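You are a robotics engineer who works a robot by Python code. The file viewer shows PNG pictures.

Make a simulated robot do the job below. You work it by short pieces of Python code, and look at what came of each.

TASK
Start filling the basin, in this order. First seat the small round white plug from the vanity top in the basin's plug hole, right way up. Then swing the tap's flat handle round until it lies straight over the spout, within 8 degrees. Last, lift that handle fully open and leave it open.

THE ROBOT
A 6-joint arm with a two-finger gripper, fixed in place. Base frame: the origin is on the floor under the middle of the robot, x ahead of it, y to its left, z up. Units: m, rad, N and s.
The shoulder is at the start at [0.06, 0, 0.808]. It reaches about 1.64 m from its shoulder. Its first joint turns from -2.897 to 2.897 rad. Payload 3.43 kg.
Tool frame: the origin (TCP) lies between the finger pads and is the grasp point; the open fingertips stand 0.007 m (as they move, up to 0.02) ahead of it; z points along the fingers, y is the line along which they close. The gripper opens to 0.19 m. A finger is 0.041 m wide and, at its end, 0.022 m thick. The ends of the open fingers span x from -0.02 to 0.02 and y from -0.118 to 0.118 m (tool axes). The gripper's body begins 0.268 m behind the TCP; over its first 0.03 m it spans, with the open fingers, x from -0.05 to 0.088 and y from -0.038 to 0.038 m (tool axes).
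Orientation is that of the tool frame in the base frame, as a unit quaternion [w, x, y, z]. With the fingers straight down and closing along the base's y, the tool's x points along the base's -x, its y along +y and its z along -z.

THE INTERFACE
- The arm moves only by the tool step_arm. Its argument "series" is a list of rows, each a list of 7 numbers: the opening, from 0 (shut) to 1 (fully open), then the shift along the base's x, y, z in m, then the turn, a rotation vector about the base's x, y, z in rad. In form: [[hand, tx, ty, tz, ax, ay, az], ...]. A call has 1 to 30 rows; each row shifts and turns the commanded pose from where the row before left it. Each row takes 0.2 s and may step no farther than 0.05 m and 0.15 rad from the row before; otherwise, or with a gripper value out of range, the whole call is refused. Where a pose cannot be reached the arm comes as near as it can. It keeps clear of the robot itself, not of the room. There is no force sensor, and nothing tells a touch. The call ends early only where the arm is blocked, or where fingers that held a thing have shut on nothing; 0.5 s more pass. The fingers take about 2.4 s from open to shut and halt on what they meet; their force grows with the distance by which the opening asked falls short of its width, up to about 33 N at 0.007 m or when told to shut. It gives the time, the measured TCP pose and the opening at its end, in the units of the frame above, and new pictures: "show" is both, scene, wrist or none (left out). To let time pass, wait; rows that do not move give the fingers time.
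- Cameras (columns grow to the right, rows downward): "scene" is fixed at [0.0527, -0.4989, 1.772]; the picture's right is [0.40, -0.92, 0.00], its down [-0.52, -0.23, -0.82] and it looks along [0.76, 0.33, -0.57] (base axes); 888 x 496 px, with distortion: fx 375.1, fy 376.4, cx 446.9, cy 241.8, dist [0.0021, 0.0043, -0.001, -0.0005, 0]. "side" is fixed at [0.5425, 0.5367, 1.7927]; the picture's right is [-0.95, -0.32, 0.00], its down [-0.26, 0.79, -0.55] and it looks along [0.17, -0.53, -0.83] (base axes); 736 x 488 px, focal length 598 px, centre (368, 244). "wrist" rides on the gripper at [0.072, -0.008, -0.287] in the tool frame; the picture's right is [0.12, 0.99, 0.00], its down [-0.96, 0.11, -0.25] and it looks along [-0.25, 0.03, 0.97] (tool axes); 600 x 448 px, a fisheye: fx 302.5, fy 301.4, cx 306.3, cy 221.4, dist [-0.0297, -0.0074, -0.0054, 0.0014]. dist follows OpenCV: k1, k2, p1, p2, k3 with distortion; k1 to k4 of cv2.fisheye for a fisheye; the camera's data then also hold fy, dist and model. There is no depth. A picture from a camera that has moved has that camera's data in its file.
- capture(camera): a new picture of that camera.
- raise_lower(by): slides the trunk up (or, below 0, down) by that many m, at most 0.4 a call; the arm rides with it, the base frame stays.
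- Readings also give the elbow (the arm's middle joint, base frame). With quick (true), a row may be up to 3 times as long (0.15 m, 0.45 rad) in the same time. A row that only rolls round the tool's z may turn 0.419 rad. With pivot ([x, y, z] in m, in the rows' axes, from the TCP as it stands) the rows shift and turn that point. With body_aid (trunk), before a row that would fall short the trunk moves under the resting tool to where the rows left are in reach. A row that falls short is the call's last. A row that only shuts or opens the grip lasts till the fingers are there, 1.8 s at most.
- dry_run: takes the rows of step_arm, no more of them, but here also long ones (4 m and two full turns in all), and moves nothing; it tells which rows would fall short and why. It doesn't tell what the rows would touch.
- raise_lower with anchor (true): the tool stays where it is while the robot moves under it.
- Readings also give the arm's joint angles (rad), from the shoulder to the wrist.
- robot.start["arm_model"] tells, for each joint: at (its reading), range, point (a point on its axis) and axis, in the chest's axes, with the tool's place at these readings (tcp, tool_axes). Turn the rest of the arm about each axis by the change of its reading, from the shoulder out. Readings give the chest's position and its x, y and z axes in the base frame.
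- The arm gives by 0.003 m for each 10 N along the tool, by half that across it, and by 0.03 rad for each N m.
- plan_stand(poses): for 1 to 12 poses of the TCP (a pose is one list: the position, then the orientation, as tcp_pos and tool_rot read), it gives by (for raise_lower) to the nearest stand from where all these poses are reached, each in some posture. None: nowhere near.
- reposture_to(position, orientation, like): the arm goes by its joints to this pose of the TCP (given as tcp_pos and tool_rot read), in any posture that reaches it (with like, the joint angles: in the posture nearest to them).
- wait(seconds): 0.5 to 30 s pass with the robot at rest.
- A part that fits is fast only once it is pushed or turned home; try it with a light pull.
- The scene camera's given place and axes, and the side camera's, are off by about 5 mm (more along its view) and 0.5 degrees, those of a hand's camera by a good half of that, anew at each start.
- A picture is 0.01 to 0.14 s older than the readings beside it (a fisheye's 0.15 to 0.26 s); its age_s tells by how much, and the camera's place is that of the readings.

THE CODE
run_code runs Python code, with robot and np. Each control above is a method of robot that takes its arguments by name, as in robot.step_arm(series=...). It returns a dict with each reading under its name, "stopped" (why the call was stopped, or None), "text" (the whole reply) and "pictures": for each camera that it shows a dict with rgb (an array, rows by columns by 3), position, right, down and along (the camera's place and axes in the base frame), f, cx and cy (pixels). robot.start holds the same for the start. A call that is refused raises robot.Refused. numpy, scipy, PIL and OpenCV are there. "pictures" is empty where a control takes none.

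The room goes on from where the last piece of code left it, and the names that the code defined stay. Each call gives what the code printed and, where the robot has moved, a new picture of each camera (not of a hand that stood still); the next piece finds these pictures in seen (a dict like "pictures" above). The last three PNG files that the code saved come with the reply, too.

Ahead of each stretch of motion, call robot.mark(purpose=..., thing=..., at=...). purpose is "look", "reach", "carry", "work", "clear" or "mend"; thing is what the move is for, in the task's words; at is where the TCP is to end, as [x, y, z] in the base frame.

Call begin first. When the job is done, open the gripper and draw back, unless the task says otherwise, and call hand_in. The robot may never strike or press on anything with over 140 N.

Request:
begin()

```text
The code runs in /workdir/runs/start0.
clock: 0.0
tcp_pos: [0.5604, -0.1819, 1.351]
tool_rot: [0.0, 0.0, 1.0, 0.0]
gripper_width: 0.19
joint angles: [0.347, 0.052, 0.0, 1.096, 0.0, 1.993, -0.347]
elbow: [0.1384, -0.0289, 1.513]
trunk travel left (down, up): [-0.183, 0.057]
chest position: [-0.0, -0.0005, 0.8081]
chest axes: [[1.0, -0.0002, 0.0], [0.0002, 1.0, 0.0], [0.0, 0.0, 1.0]]
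at 0 s; pictures: scene, wrist, side
```

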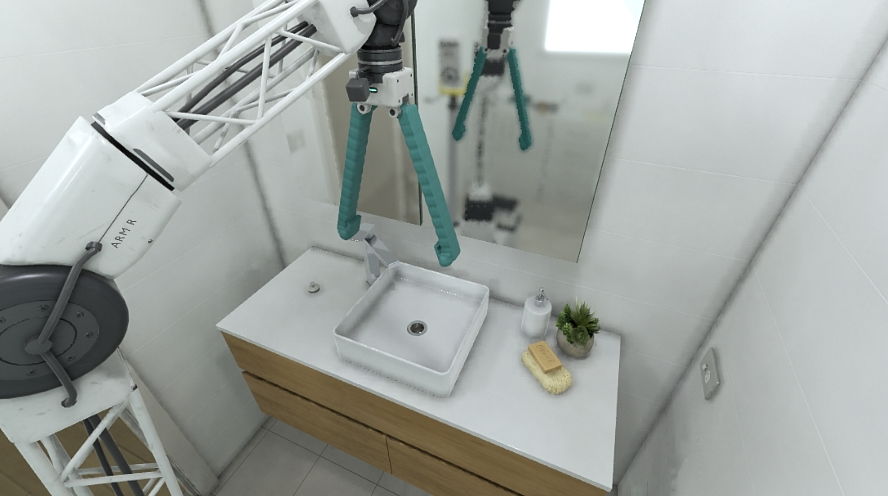

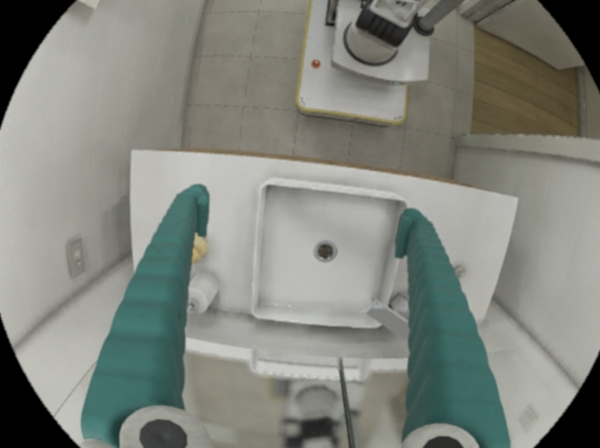

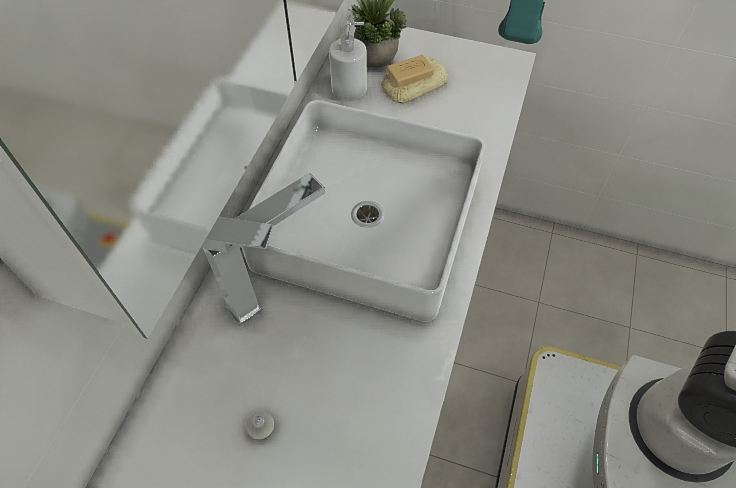

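```python
import cv2, json
from PIL import Image
S=robot.start
print(S.keys())
for k,v in S.items():
    if k!='pictures': print(k, v)
for k,p in S['pictures'].items():
    print(k,{a:(b if a!='rgb' else b.shape) for a,b in p.items()})
def crop(p,box,name,s=6):
    im=Image.fromarray(p['rgb'] if isinstance(p,dict) else p).crop(box)
    im=im.resize((im.width*s,im.height*s),Image.BICUBIC); im.save(name)
P0=S['pictures']
crop(P0['side'],(180,150,400,340),'a.png',5)
crop(P0['scene'],(290,210,450,350),'b.png',7)
crop(P0['side'],(230,395,290,455),'c.png',14)
```

```text
dict_keys(['stopped', 'text', 'clock', 'tcp_pos', 'tool_rot', 'gripper_width', 'joint angles', 'elbow', 'trunk travel left (down, up)', 'chest position', 'chest axes', 'pictures', 'arm_model'])
stopped None
text clock: 0.0
tcp_pos: [0.5604, -0.1819, 1.351]
tool_rot: [0.0, 0.0, 1.0, 0.0]
gripper_width: 0.19
joint angles: [0.347, 0.052, 0.0, 1.096, 0.0, 1.993, -0.347]
elbow: [0.1384, -0.0289, 1.513]
trunk travel left (down, up): [-0.183, 0.057]
chest position: [-0.0, -0.0005, 0.8081]
chest axes: [[1.0, -0.0002, 0.0], [0.0002, 1.0, 0.0], [0.0, 0.0, 1.0]]
clock 0.0
tcp_pos [0.5604, -0.1819, 1.351]
tool_rot [0.0, 0.0, 1.0, 0.0]
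gripper_width 0.19
joint angles [0.347, 0.052, 0.0, 1.096, 0.0, 1.993, -0.347]
elbow [0.1384, -0.0289, 1.513]
trunk travel left (down, up) [-0.183, 0.057]
chest position [-0.0, -0.0005, 0.8081]
chest axes [[1.0, -0.0002, 0.0], [0.0002, 1.0, 0.0], [0.0, 0.0, 1.0]]
arm_model {'at': [0.34802, 0.05236, 0.0, 1.09554, 0.0, 1.99386, -0.34767], 'range': [[-2.86234, 2.86234], [-1.46608, 2.05949], [0.0, 0.0], [0.03491, 2.56563], [-2.86234, 2.86234], [-2.00713, 2.00713], [-3.00197, 3.00197]], 'point': [[0.06, 0.0, -0.2143], [0.06, 0.0, 0.0001], [0.0704, -0.0038, 0.2121], [0.1394, -0.0288, 0.7042], [0.2616, -0.0731, 0.815], [0.5602, -0.1815, 0.958], [0.5602, -0.1815, 0.888]], 'axis': [[0.0, 0.0, -1.0], [0.341, 0.9401, 0.0], [0.0, 0.0, 0.0], [0.341, 0.9401, 0.0], [0.8572, -0.311, 0.4106], [0.341, 0.94, -0.0001], [0.0, -0.0001, -1.0]], 'slides': [False, False, False, False, False, False, False], 'tcp': [0.5602, -0.1815, 0.543], 'tool_axes': [[-1.0, 0.0003, 0.0], [0.0003, 1.0, -0.0001], [0.0, -0.0001, -1.0]]}
scene {'position': array([ 0.0527, -0.4989,  1.772 ]), 'right': array([ 0.396 , -0.9183,  0.    ]), 'down': array([-0.5226, -0.2254, -0.8223]), 'along': array([ 0.755 ,  0.3256, -0.5691]), 'f': 375.1, 'cx': 446.9, 'cy': 241.8, 'fy': 376.4, 'dist': array([ 0.0021,  0.0043, -0.001 , -0.0005,  0.    ]), 'model': 'radial', 'age_s': 0.047, 'rgb': (496, 888, 3)}
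wrist {'position': array([ 0.4874, -0.1901,  1.6387]), 'right': array([-1.18e-01,  9.93e-01,  1.00e-04]), 'down': array([0.962 , 0.1143, 0.2482]), 'along': array([ 0.2465,  0.0294, -0.9687]), 'f': 302.5, 'cx': 306.3, 'cy': 221.4, 'fy': 301.4, 'dist': array([-0.0297, -0.0074, -0.0054,  0.0014]), 'model': 'fisheye', 'age_s': 0.26, 'rgb': (448, 600, 3)}
side {'position': array([0.5425, 0.5367, 1.7927]), 'right': array([-0.9487, -0.3161,  0.    ]), 'down': array([-0.2633,  0.7901, -0.5536]), 'along': array([ 0.175 , -0.5252, -0.8328]), 'f': 598.4, 'cx': 368.0, 'cy': 244.0, 'age_s': 0.033, 'rgb': (488, 736, 3)}
at 0 s; pictures: a.png, b.png, c.png
```

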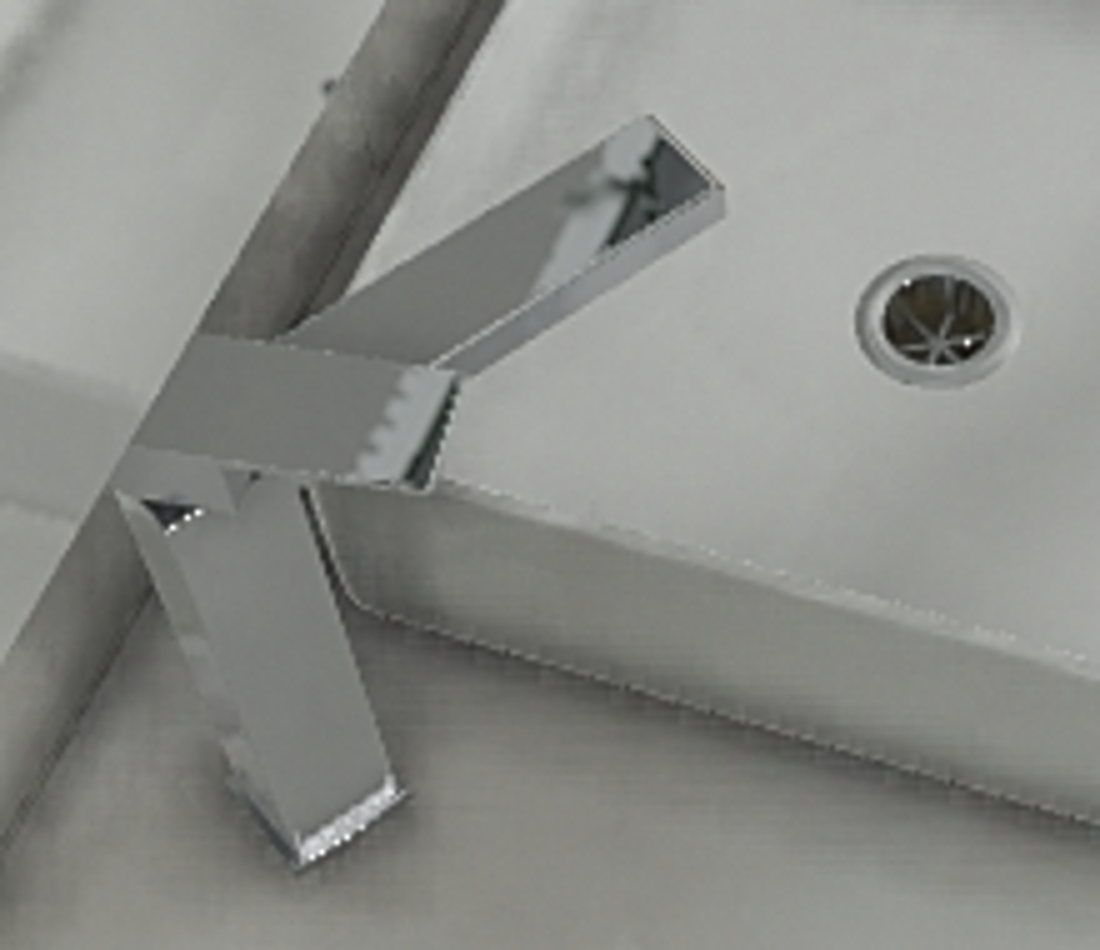

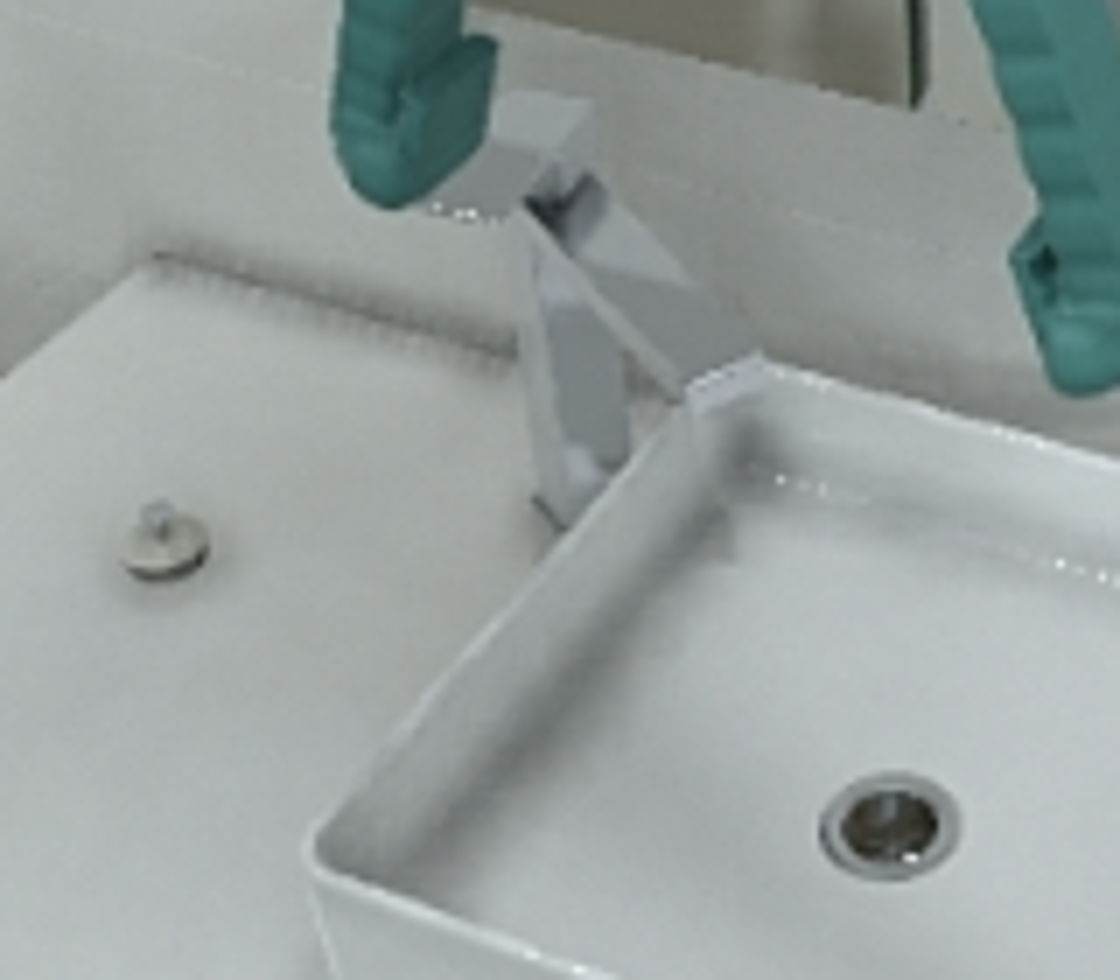

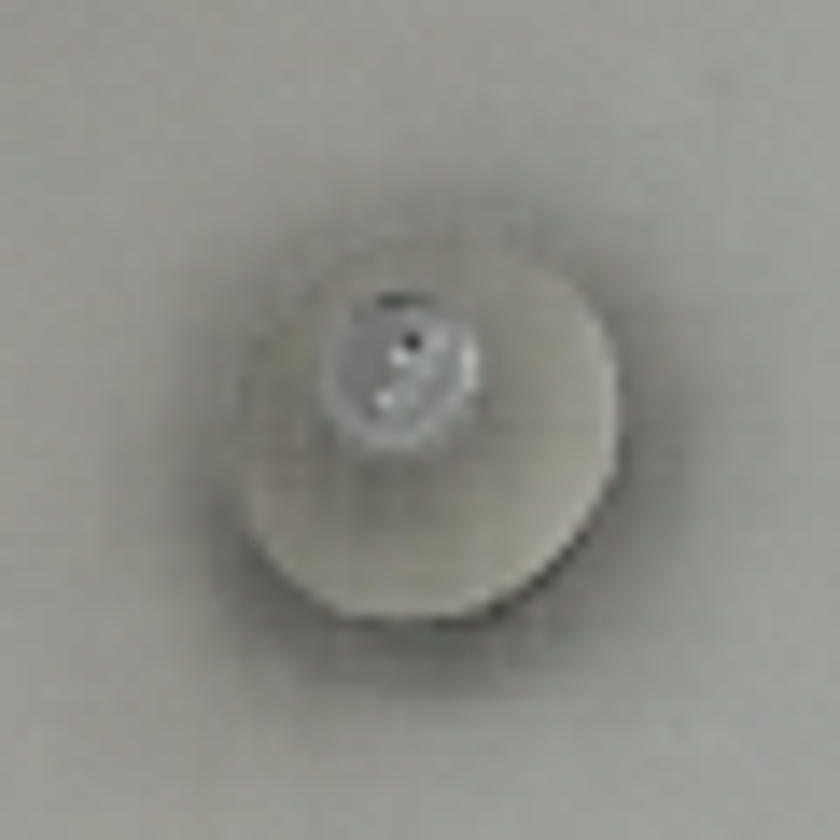

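```python
from scipy.spatial.transform import Rotation as Rot
from scipy.optimize import least_squares
def Kof(p): return np.array([[p['f'],0,p['cx']],[0,p.get('fy',p['f']),p['cy']],[0,0,1.]])
def Rof(p):
    R=np.array([p['right'],p['down'],p['along']],float); u,s,vt=np.linalg.svd(R); return u@vt
def ray(p,uv):
    pt=np.array(uv,float).reshape(1,1,2); K=Kof(p)
    if p.get('model')=='fisheye': n=cv2.fisheye.undistortPoints(pt,K,np.array(p['dist'],float)).ravel()
    elif 'dist' in p: n=cv2.undistortPoints(pt,K,np.array(p['dist'],float)).ravel()
    else: n=np.array([(uv[0]-K[0,2])/K[0,0],(uv[1]-K[1,2])/K[1,1]])
    d=Rof(p).T@np.array([n[0],n[1],1.]); return np.array(p['position'],float),d/np.linalg.norm(d)
def proj(p,X):
    X=np.atleast_2d(np.array(X,float)); c=(X-p['position'])@Rof(p).T; K=Kof(p)
    if p.get('model')=='fisheye': uv=cv2.fisheye.projectPoints(c.reshape(-1,1,3),np.zeros(3),np.zeros(3),K,np.array(p['dist'],float))[0]
    else: uv=cv2.projectPoints(c.reshape(-1,1,3),np.zeros(3),np.zeros(3),K,np.array(p.get('dist',np.zeros(5)),float))[0]
    uv=uv.reshape(-1,2); return uv[0] if len(uv)==1 else uv
def tri(*obs):
    A=np.zeros((3,3));b=np.zeros(3)
    for p,uv in obs:
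        o,d=ray(p,uv);M=np.eye(3)-np.outer(d,d);A+=M;b+=M@o
    X=np.linalg.solve(A,b)
    return X,[np.round(proj(p,X)-uv,1) for p,uv in obs]
def onz(p,uv,z):
    o,d=ray(p,uv); return o+d*(z-o[2])/d[2]
np.set_printoptions(precision=4,suppress=True)
sc,sd,wr=P0['scene'],P0['side'],P0['wrist']
def cA(x,y): return (180+x/5-.5,150+y/5-.5)
def cB(x,y): return (290+x/7-.5,210+y/7-.5)
print('drain',tri((sd,cA(938,320)),(sc,cB(889,826)),(wr,(325,251))))
print('drain',tri((sd,cA(938,320)),(sc,cB(889,826))))
print('knob',tri((sd,(230+402/14-.5,395+372/14-.5)),(sc,cB(158,514))))
print('disc',tri((sd,(230+428/14-.5,395+430/14-.5)),(sc,cB(165,543))))
print('spout tip a',tri((sd,cA(652,115)),(sc,cB(757,353))))
print('spout tip b',tri((sd,cA(724,187)),(sc,cB(686,390))))
print('handle rear',tri((sd,cA(203,333)),(sc,cB(594,100))))
crop(wr,(340,240,500,360),'a.png',7)
crop(sc,(200,220,660,496),'b.png',3)
crop(sd,(0,0,736,488),'c.png',2)
```

```text
drain (array([ 0.7541, -0.1002,  0.8906]), [array([ 1.2, -1.2]), array([1.8, 1.2]), array([3.2, 1.1])])
drain (array([ 0.7542, -0.0942,  0.8939]), [array([0.1, 0.2]), array([ 0.1, -0.1])])
knob (array([0.7831, 0.3294, 0.9065]), [array([0.3, 0.3]), array([ 0.1, -0.1])])
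disc (array([0.783 , 0.3298, 0.8873]), [array([0.3, 0.3]), array([ 0.1, -0.1])])
spout tip a (array([ 0.8183, -0.0073,  1.0845]), [array([0., 0.]), array([ 0., -0.])])
spout tip b (array([0.788 , 0.0101, 1.0811]), [array([0.1, 0.2]), array([ 0.1, -0.1])])
handle rear (array([0.9014, 0.1288, 1.123 ]), [array([-3.8, -5.1]), array([-1.7,  2.1])])
at 0 s; pictures: a.png, b.png, c.png
```

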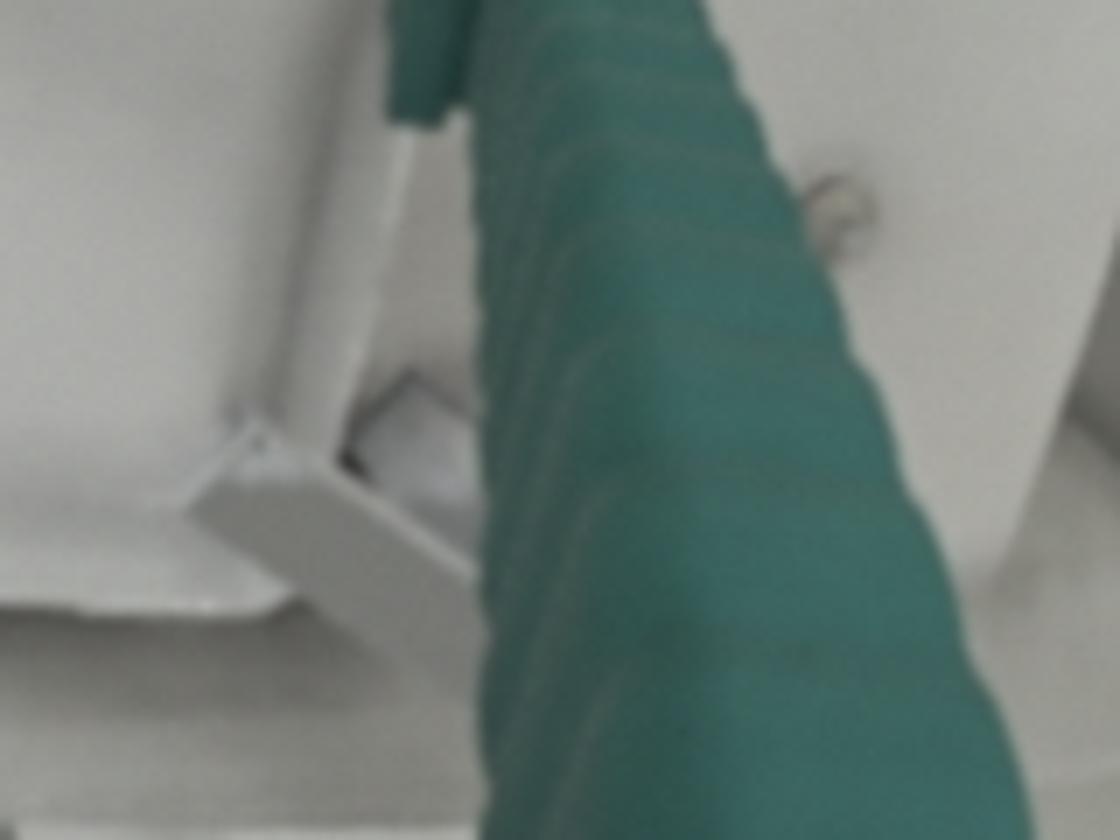

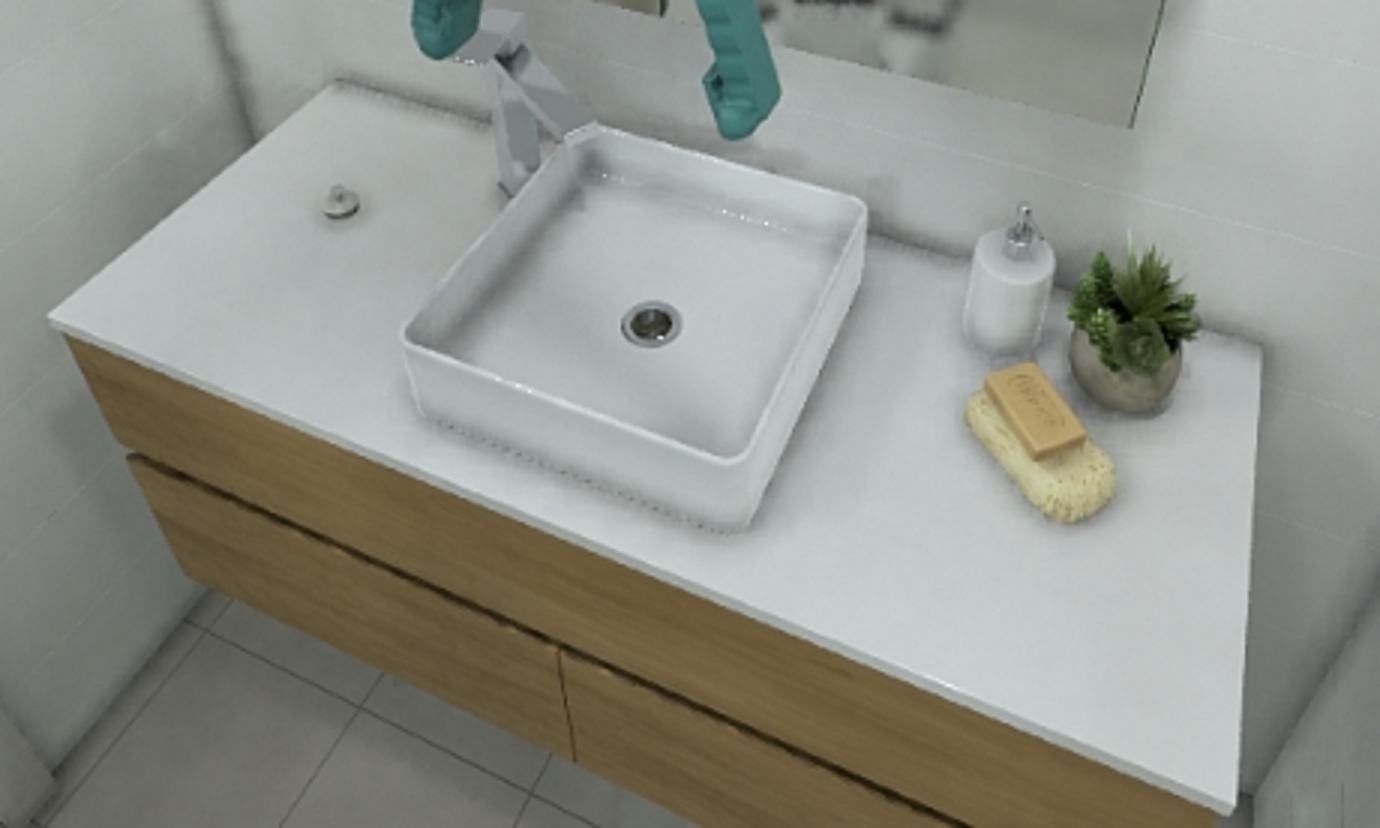

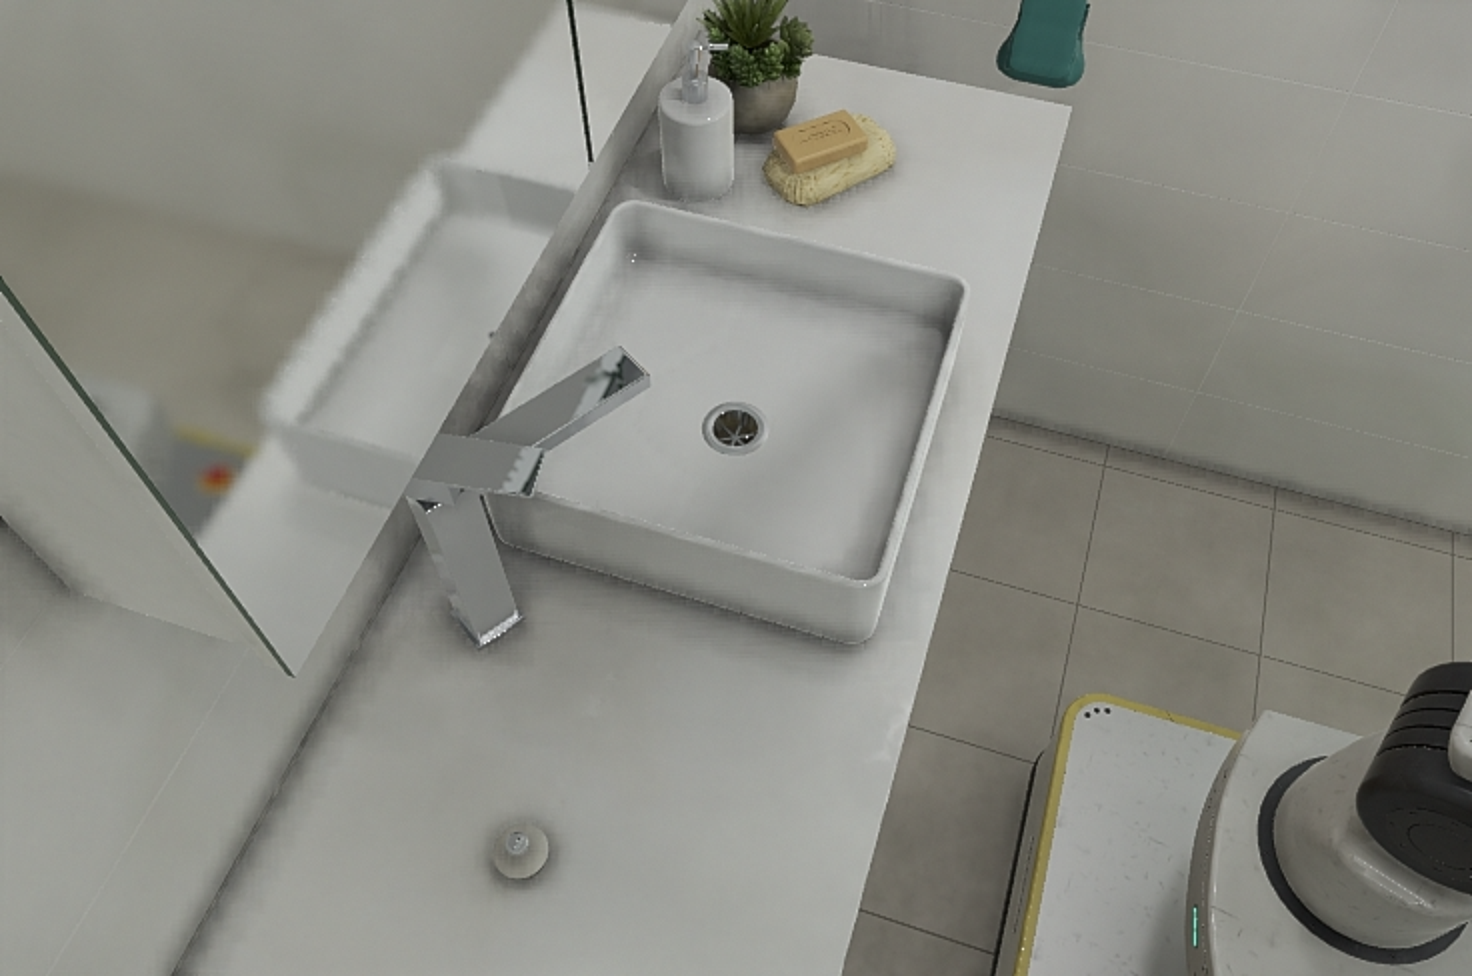

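```python
print('door gap bottom',tri((sd,(295.3,80)),(sc,cB(917,106))))
print('vanity FR',tri((sd,(535.3,53)),(sc,(200+1235/3-.5,220+806/3-.5))), tri((sd,(535.3,53)),(sc,(200+1235/3-.5,220+806/3-.5)),(wr,(131.5,150))))
print('vanity FL',tri((sc,(200+48/3-.5,220+316/3-.5)),(wr,(518,198))))
print('basin FL rim',tri((sd,(437,291)),(sc,(200+403/3-.5,220+338/3-.5))))
print('basin FR rim',tri((sd,(482,140)),(sc,(200+738/3-.5,220+462/3-.5))))
print('basin BR rim',tri((sd,(311,101)),(sc,(200+864/3-.5,220+199/3-.5))))
g=tri((sd,(295.3,80)),(sc,cB(917,106)))[0]
print('mirror LL',onz(sd,(146,338),g[2]),'LR',onz(sc,(577,262),g[2]))
for z in (0.87,0.88):
  print('back',onz(sc,(311,246),z),onz(sc,(620,335),z),onz(sd,(88,487),z), 'tapbase',onz(sd,cA(300,868),z),onz(sd,cA(408,797),z))
for z in (1.10,1.11,1.12,1.13):
  print(z,[onz(sd,cA(*q),z) for q in [(461,372),(428,490),(203,333),(135,443)]], onz(sc,cB(594,100),z),onz(sc,cB(503,219),z))
crop(sc,(345,210,405,290),'a.png',13)
crop(sd,(195,205,285,275),'b.png',13)
crop(sc,(298,272,328,302),'c.png',26)
```

```text
door gap bottom (array([ 0.8555, -0.071 ,  1.204 ]), [array([0.1, 0.2]), array([ 0.1, -0.1])])
vanity FR (array([ 0.5328, -0.6822,  0.868 ]), [array([0.3, 0.4]), array([ 0.3, -0.5])]) (array([ 0.5319, -0.6847,  0.87  ]), [array([ 1.1, -0.8]), array([1.7, 0. ]), array([1.7, 0.3])])
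vanity FL (array([0.5247, 0.4929, 0.8778]), [array([2.4, 0.9]), array([ 2. , -0.3])])
basin FL rim (array([0.5839, 0.0709, 0.975 ]), [array([0.3, 0.3]), array([ 0.2, -0.2])])
basin FR rim (array([ 0.5859, -0.2662,  0.9733]), [array([0.5, 0.5]), array([ 0.4, -0.4])])
basin BR rim (array([ 0.9266, -0.2604,  0.9791]), [array([-0.8, -1.3]), array([-0.5,  0.7])])
mirror LL [0.8533 0.355  1.204 ] LR [ 0.8531 -0.5036  1.204 ]
back [0.9974 0.5233 0.87  ] [ 0.996  -0.6788  0.87  ] [0.9892 0.4875 0.87  ] tapbase [0.8928 0.1773 0.87  ] [0.869  0.1409 0.87  ]
back [0.987  0.5119 0.88  ] [ 0.9855 -0.6768  0.88  ] [0.9844 0.488  0.88  ] tapbase [0.889  0.1812 0.88  ] [0.8655 0.1451 0.88  ]
1.1 [array([0.8288, 0.1106, 1.1   ]), array([0.8214, 0.1504, 1.1   ]), array([0.9045, 0.1213, 1.1   ]), array([0.9056, 0.1619, 1.1   ])] [0.945  0.1529 1.1   ] [0.8423 0.1358 1.1   ]
1.11 [array([0.8247, 0.1167, 1.11  ]), array([0.8174, 0.156 , 1.11  ]), array([0.8993, 0.1273, 1.11  ]), array([0.9003, 0.1673, 1.11  ])] [0.9317 0.1432 1.11  ] [0.8305 0.1264 1.11  ]
1.12 [array([0.8205, 0.1229, 1.12  ]), array([0.8133, 0.1616, 1.12  ]), array([0.8941, 0.1333, 1.12  ]), array([0.8951, 0.1727, 1.12  ])] [0.9184 0.1335 1.12  ] [0.8188 0.117  1.12  ]
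1.13 [array([0.8164, 0.129 , 1.13  ]), array([0.8093, 0.1671, 1.13  ]), array([0.8888, 0.1393, 1.13  ]), array([0.8898, 0.1781, 1.13  ])] [0.9051 0.1238 1.13  ] [0.807  0.1075 1.13  ]
at 0 s; pictures: a.png, b.png, c.png
```

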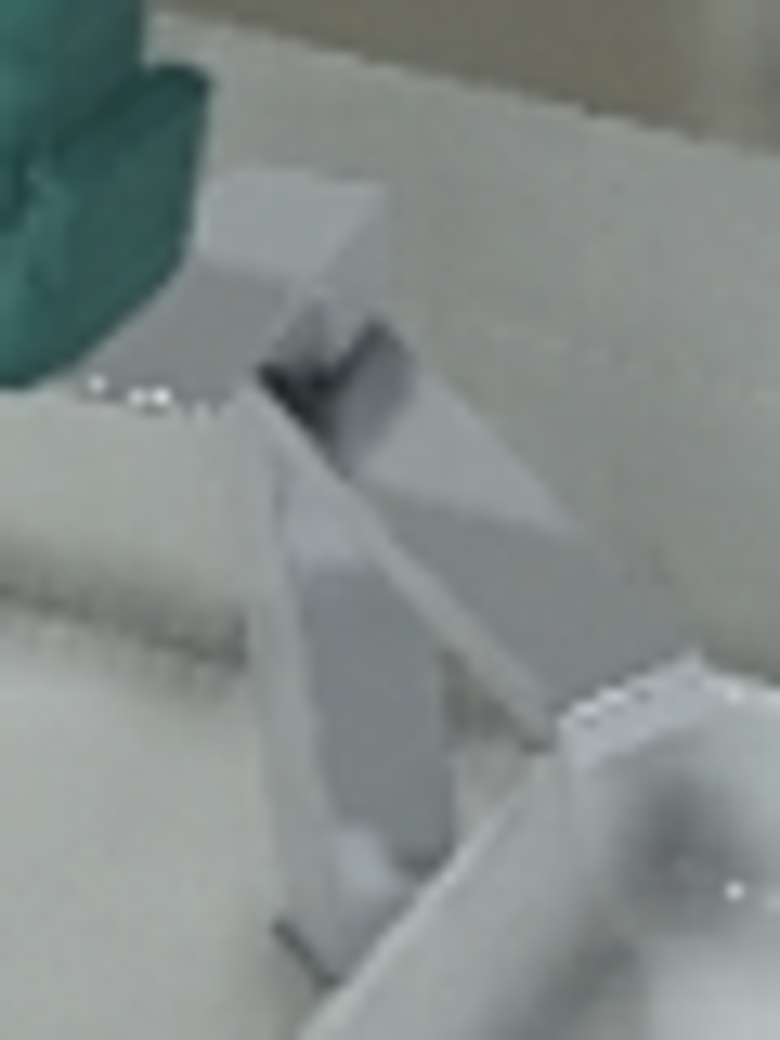

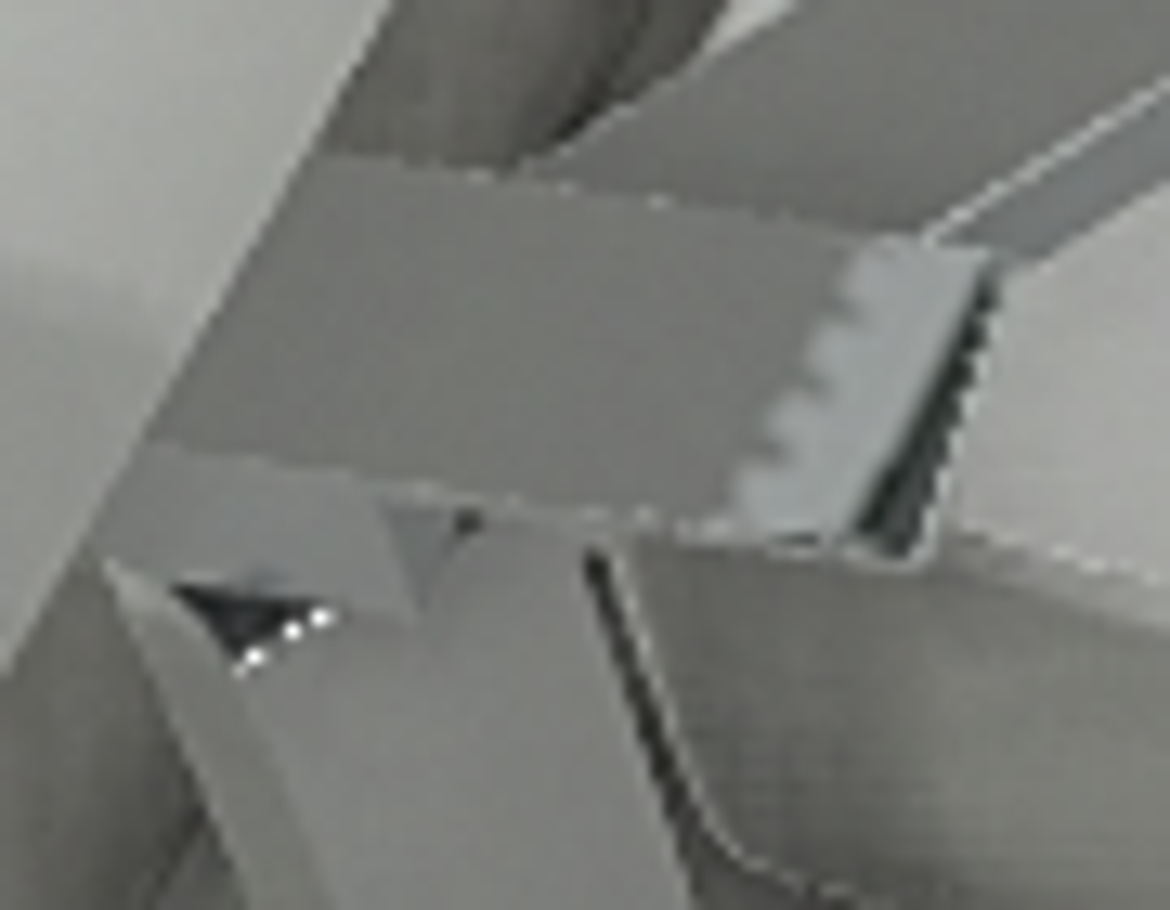

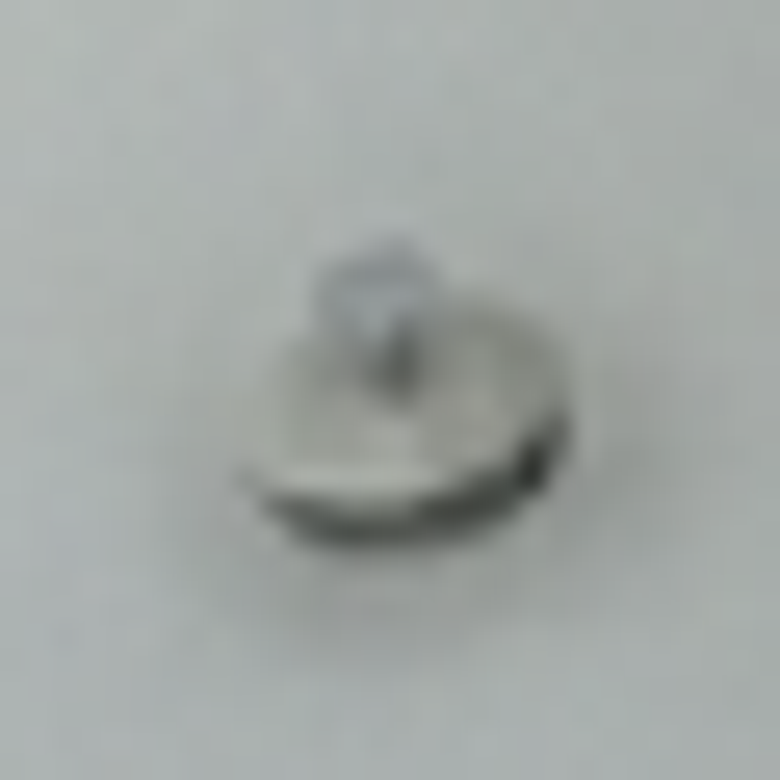

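```python
def over(p,pts,box,name,s=6,lines=()):
    im=Image.fromarray(p['rgb']).crop(box); im=np.array(im.resize((im.width*s,im.height*s),Image.BICUBIC))
    f=lambda X: tuple(int(round(v)) for v in (proj(p,X)+.5-np.array(box[:2]))*s)
    for X in pts: cv2.circle(im,f(X),3,(255,0,0),-1)
    for L in lines:
        for a,b in zip(L[:-1],L[1:]): cv2.line(im,f(a),f(b),(255,0,0),1,cv2.LINE_AA)
    Image.fromarray(im).save(name)
def circ(c,r,n=40): return [np.array(c)+r*np.array([np.cos(a),np.sin(a),0]) for a in np.linspace(0,2*np.pi,n)]
T=np.array(S['tcp_pos'])
over(sc,[T,T+[0,.095,0],T+[0,-.095,0],T+[0,0,.415]],(300,0,480,280),'a.png',5,[circ(T+[0,0,.415],.07),circ(T+[0,0,.345],.05),[T+[.02,-.118,-.007],T+[-.02,-.118,-.007],T+[-.02,.118,-.007],T+[.02,.118,-.007],T+[.02,-.118,-.007]]])
crop(sc,(430,0,560,160),'b.png',7)
over(sd,[T+[0,-.095,0]],(480,0,570,70),'c.png',10,[[T+[.02,-.118,-.007],T+[-.02,-.118,-.007],T+[-.02,.118,-.007],T+[.02,.118,-.007],T+[.02,-.118,-.007]],[T+[-.02,.095,-.007],T+[.02,.095,-.007]]])
```

```text
at 0 s; pictures: a.png, b.png, c.png
```

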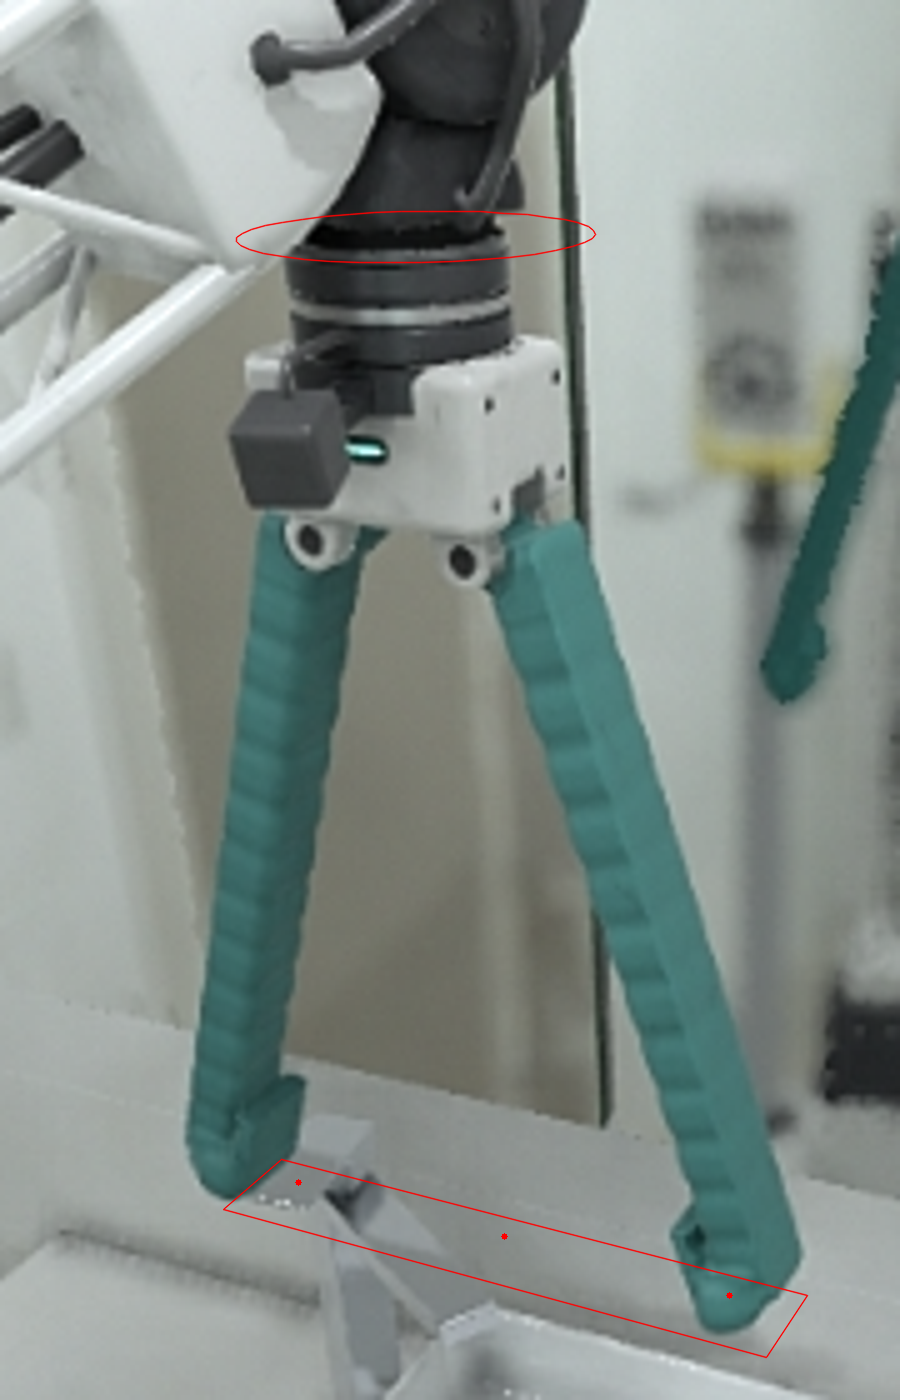

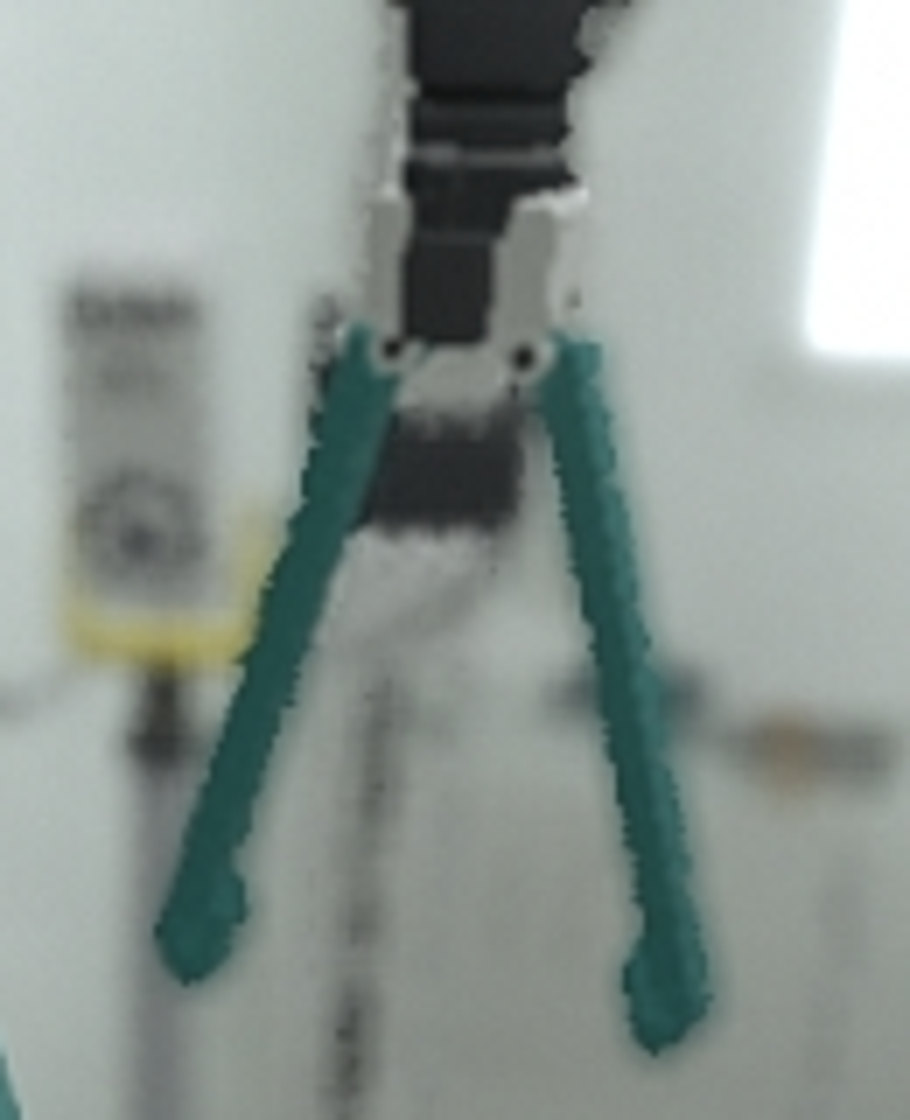

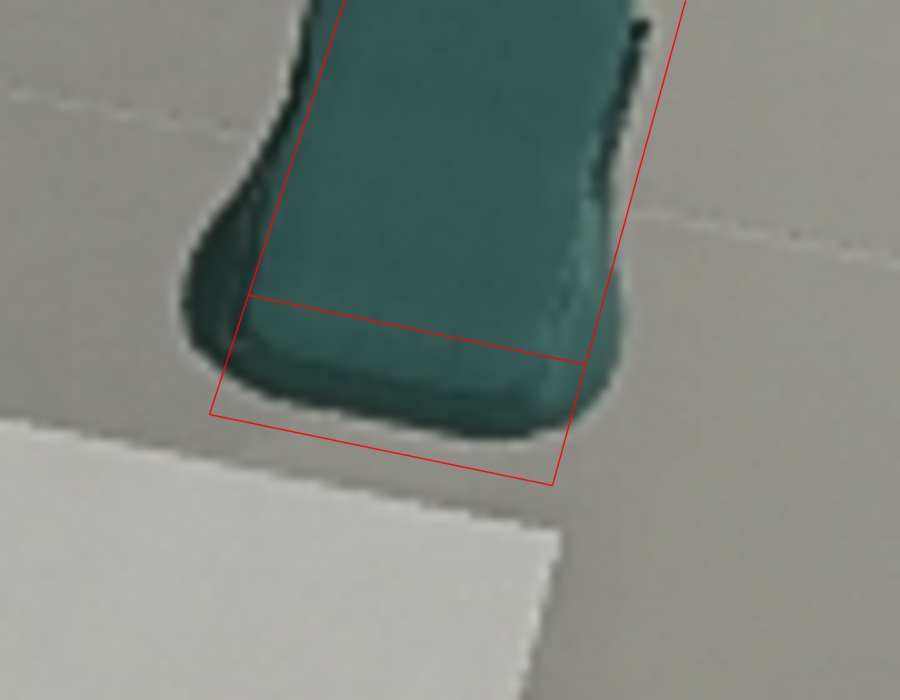

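```python
from scipy.spatial.transform import Slerp
def q2R(q): return Rot.from_quat([q[1],q[2],q[3],q[0]])
def R2q(R): q=R.as_quat(); return [q[3],q[0],q[1],q[2]]
Rdown=q2R([0,0,1,0])
def ori(lean,yaw=0,roll=0):
    # lean: fingers tilt from straight down toward heading yaw (deg)
    return Rot.from_euler('z',yaw,degrees=True)*Rot.from_euler('y',-lean,degrees=True)*Rdown*Rot.from_euler('z',roll,degrees=True)
def rows_from(poses,p0,R0):
    rows=[];p=np.array(p0,float);R=R0
    for (pn,Rn,h) in poses:
        rows.append([float(h),*map(float,np.array(pn)-p),*map(float,(Rn*R.inv()).as_rotvec())]);p=np.array(pn);R=Rn
    return rows
def ease(n,a=0.25):
    t=(np.arange(n)+.5)/n; v=np.minimum(1,np.minimum(t,1-t)/a); s=np.cumsum(v); return s/s[-1]
def bez(ctrl,R0,R1,h,n,a=0.25,rspan=(0,1)):
    from math import comb
    C=np.array(ctrl,float);m=len(C)-1;t=np.linspace(0,1,400)
    B=sum(comb(m,i)*((1-t)**(m-i)*t**i)[:,None]*C[i] for i in range(m+1))
    L=np.r_[0,np.cumsum(np.linalg.norm(np.diff(B,axis=0),axis=1))];L/=L[-1]
    sl=Slerp([0,1],Rot.concatenate([R0,R1]));out=[]
    for s in ease(n,a):
        u=float(np.clip((s-rspan[0])/(rspan[1]-rspan[0]),0,1))
        out.append((np.array([np.interp(s,L,B[:,k]) for k in range(3)]),sl(u),h))
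    return out
cur={'p':np.array(S['tcp_pos']),'R':q2R(S['tool_rot'])}
def go(poses,show='both',**kw):
    rows=rows_from(poses,cur['p'],cur['R'])
    r=robot.step_arm(series=rows,show=show,**kw)
    print(r['text'])
    if r['stopped']: cur['p']=np.array(r['tcp_pos']);cur['R']=q2R(r['tool_rot'])
    else: cur['p']=np.array(poses[-1][0]);cur['R']=poses[-1][1]
    print('err',np.array(r['tcp_pos'])-poses[-1][0],(q2R(r['tool_rot'])*poses[-1][1].inv()).as_rotvec())
    return r
def dry(poses):
    r=robot.dry_run(series=rows_from(poses,cur['p'],cur['R'])); print(r['text']); return r
Rp=ori(7)
print(Rp.as_matrix())
pre=np.array([0.783,0.328,0.912])+[-0.004,0,0.055]
path1=bez([cur['p'],[0.66,0.15,1.22],[0.765,0.328,1.12],pre],cur['R'],Rp,0.37,22)
print(max(np.linalg.norm(r[1:4]) for r in rows_from(path1,cur['p'],cur['R'])))
dry(path1+[([0.783,0.328,0.912],Rp,0.37),([0.72,0.2,1.06],Rp,0.37),([0.72,-0.05,1.06],Rp,0.37),([0.754,-0.097,0.915],Rp,0.37)])
for lean in (55,65,75,90):
  for roll in (0,180):
    print(lean,roll)
    dry([([0.754,-0.097,0.915],Rp,0.37),([0.72,-0.05,1.1],Rp,.37),([0.78,0.135,1.13],ori(lean,8,roll*0.999),.37),([0.83,0.14,1.115],ori(lean,8,roll),.37),([0.86,0.085,1.115],ori(lean,56,roll),.37),([0.865,0.095,1.16],ori(lean,56,roll),.37)])
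```

```text
[[-0.9925  0.      0.1219]
 [ 0.      1.      0.    ]
 [-0.1219  0.     -0.9925]]
0.042748828218832906
every row is in reach
55 0
would fall short: row 5 (row 5: the arm can't take that pose from this posture; short by 0.062 m and 0.803 rad; another posture of the arm reaches the last pose; with body_aid the robot looks for a place from which the rows are in reach)
55 180
would fall short: row 3, 4 (row 3: joint 6 at its end (1 is at the shoulder); short by 0.006 m and 0.087 rad; another posture of the arm reaches the last pose; with body_aid the robot looks for a place from which the rows are in reach)
65 0
would fall short: row 3, 4, 5, 6 (row 3: the arm can't take that pose from this posture; short by 0.014 m and 0.07 rad; another posture of the arm reaches the last pose; with body_aid the robot looks for a place from which the rows are in reach)
65 180
would fall short: row 3, 4 (row 3: the arm can't take that pose from this posture; short by 0.008 m and 0.122 rad; another posture of the arm reaches the last pose; with body_aid the robot looks for a place from which the rows are in reach)
75 0
would fall short: row 3, 4, 5 (row 3: the arm can't take that pose from this posture; short by 0.039 m and 0.244 rad; another posture of the arm reaches the last pose; with body_aid the robot looks for a place from which the rows are in reach)
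75 180
would fall short: row 3, 4 (row 3: joint 4 at its end (1 is at the shoulder); short by 0.009 m and 0.14 rad; another posture of the arm reaches the last pose; with body_aid the robot looks for a place from which the rows are in reach)
90 0
would fall short: row 3, 4 (row 3: joint 3 at its end (1 is at the shoulder); short by 0.012 m and 0.087 rad; another posture of the arm reaches the last pose; with body_aid the robot looks for a place from which the rows are in reach)
90 180
would fall short: row 3, 4 (row 3: joint 3 at its end (1 is at the shoulder); short by 0.024 m and 0.384 rad; another posture of the arm reaches the last pose; with body_aid the robot looks for a place from which the rows are in reach)
at 0 s; pictures: scene, wrist, side
```

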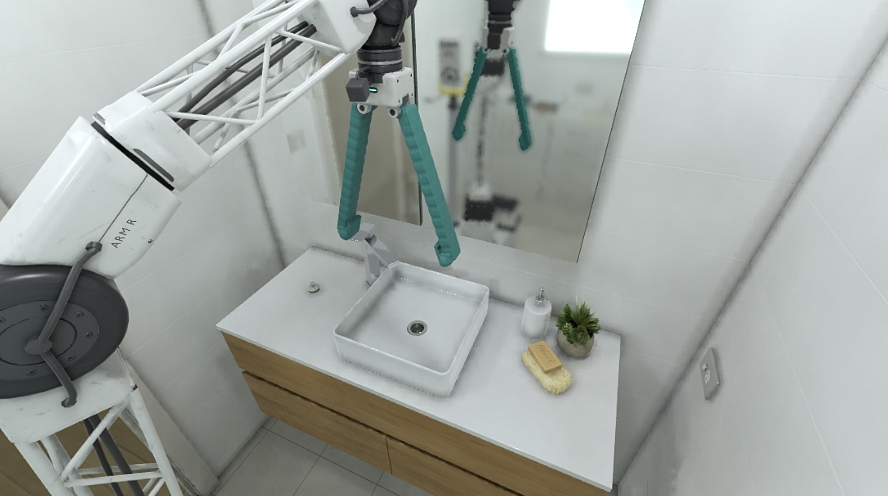

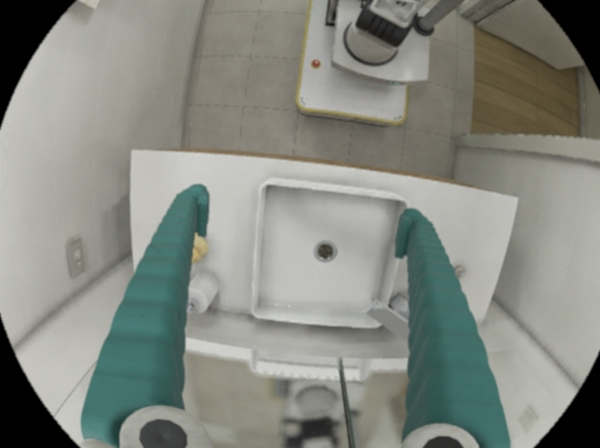

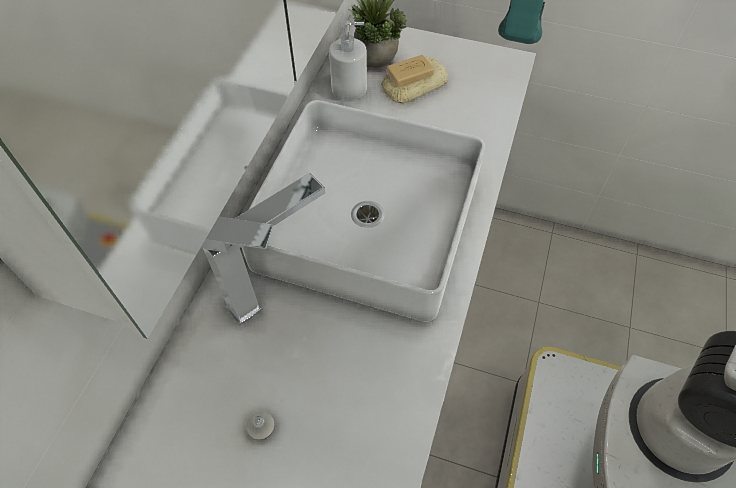

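```python
robot.mark(purpose="reach",thing="small round white plug",at=[0.783,0.328,0.912])
r1=go(path1)
P1={c:robot.capture(camera=c)['pictures'][c] for c in ('scene','side','wrist')}
crop(P1['wrist'],(230,130,390,290),'a.png',6)
crop(P1['scene'],(270,210,410,320),'b.png',8)
```

```text
clock: 5.1
tcp_pos: [0.7798, 0.3286, 0.9681]
tool_rot: [0.06, 0.001, 0.998, 0.0]
gripper_width: 0.0708
joint angles: [-0.457, 0.279, 0.0, 1.569, -0.056, 1.187, 0.48]
elbow: [0.2739, 0.1048, 1.4744]
joints allow a turn about the tool's z of: [2.443, -3.491]
trunk travel left (down, up): [-0.183, 0.057]
chest position: [-0.0, -0.0004, 0.8081]
chest axes: [[1.0, 0.0, 0.0], [0.0, 1.0, -0.0002], [0.0, 0.0002, 1.0]]
err [0.0008 0.0006 0.0011] [ 0.0001  0.0021 -0.002 ]
at 5 s; pictures: scene, wrist, side, a.png, b.png
```

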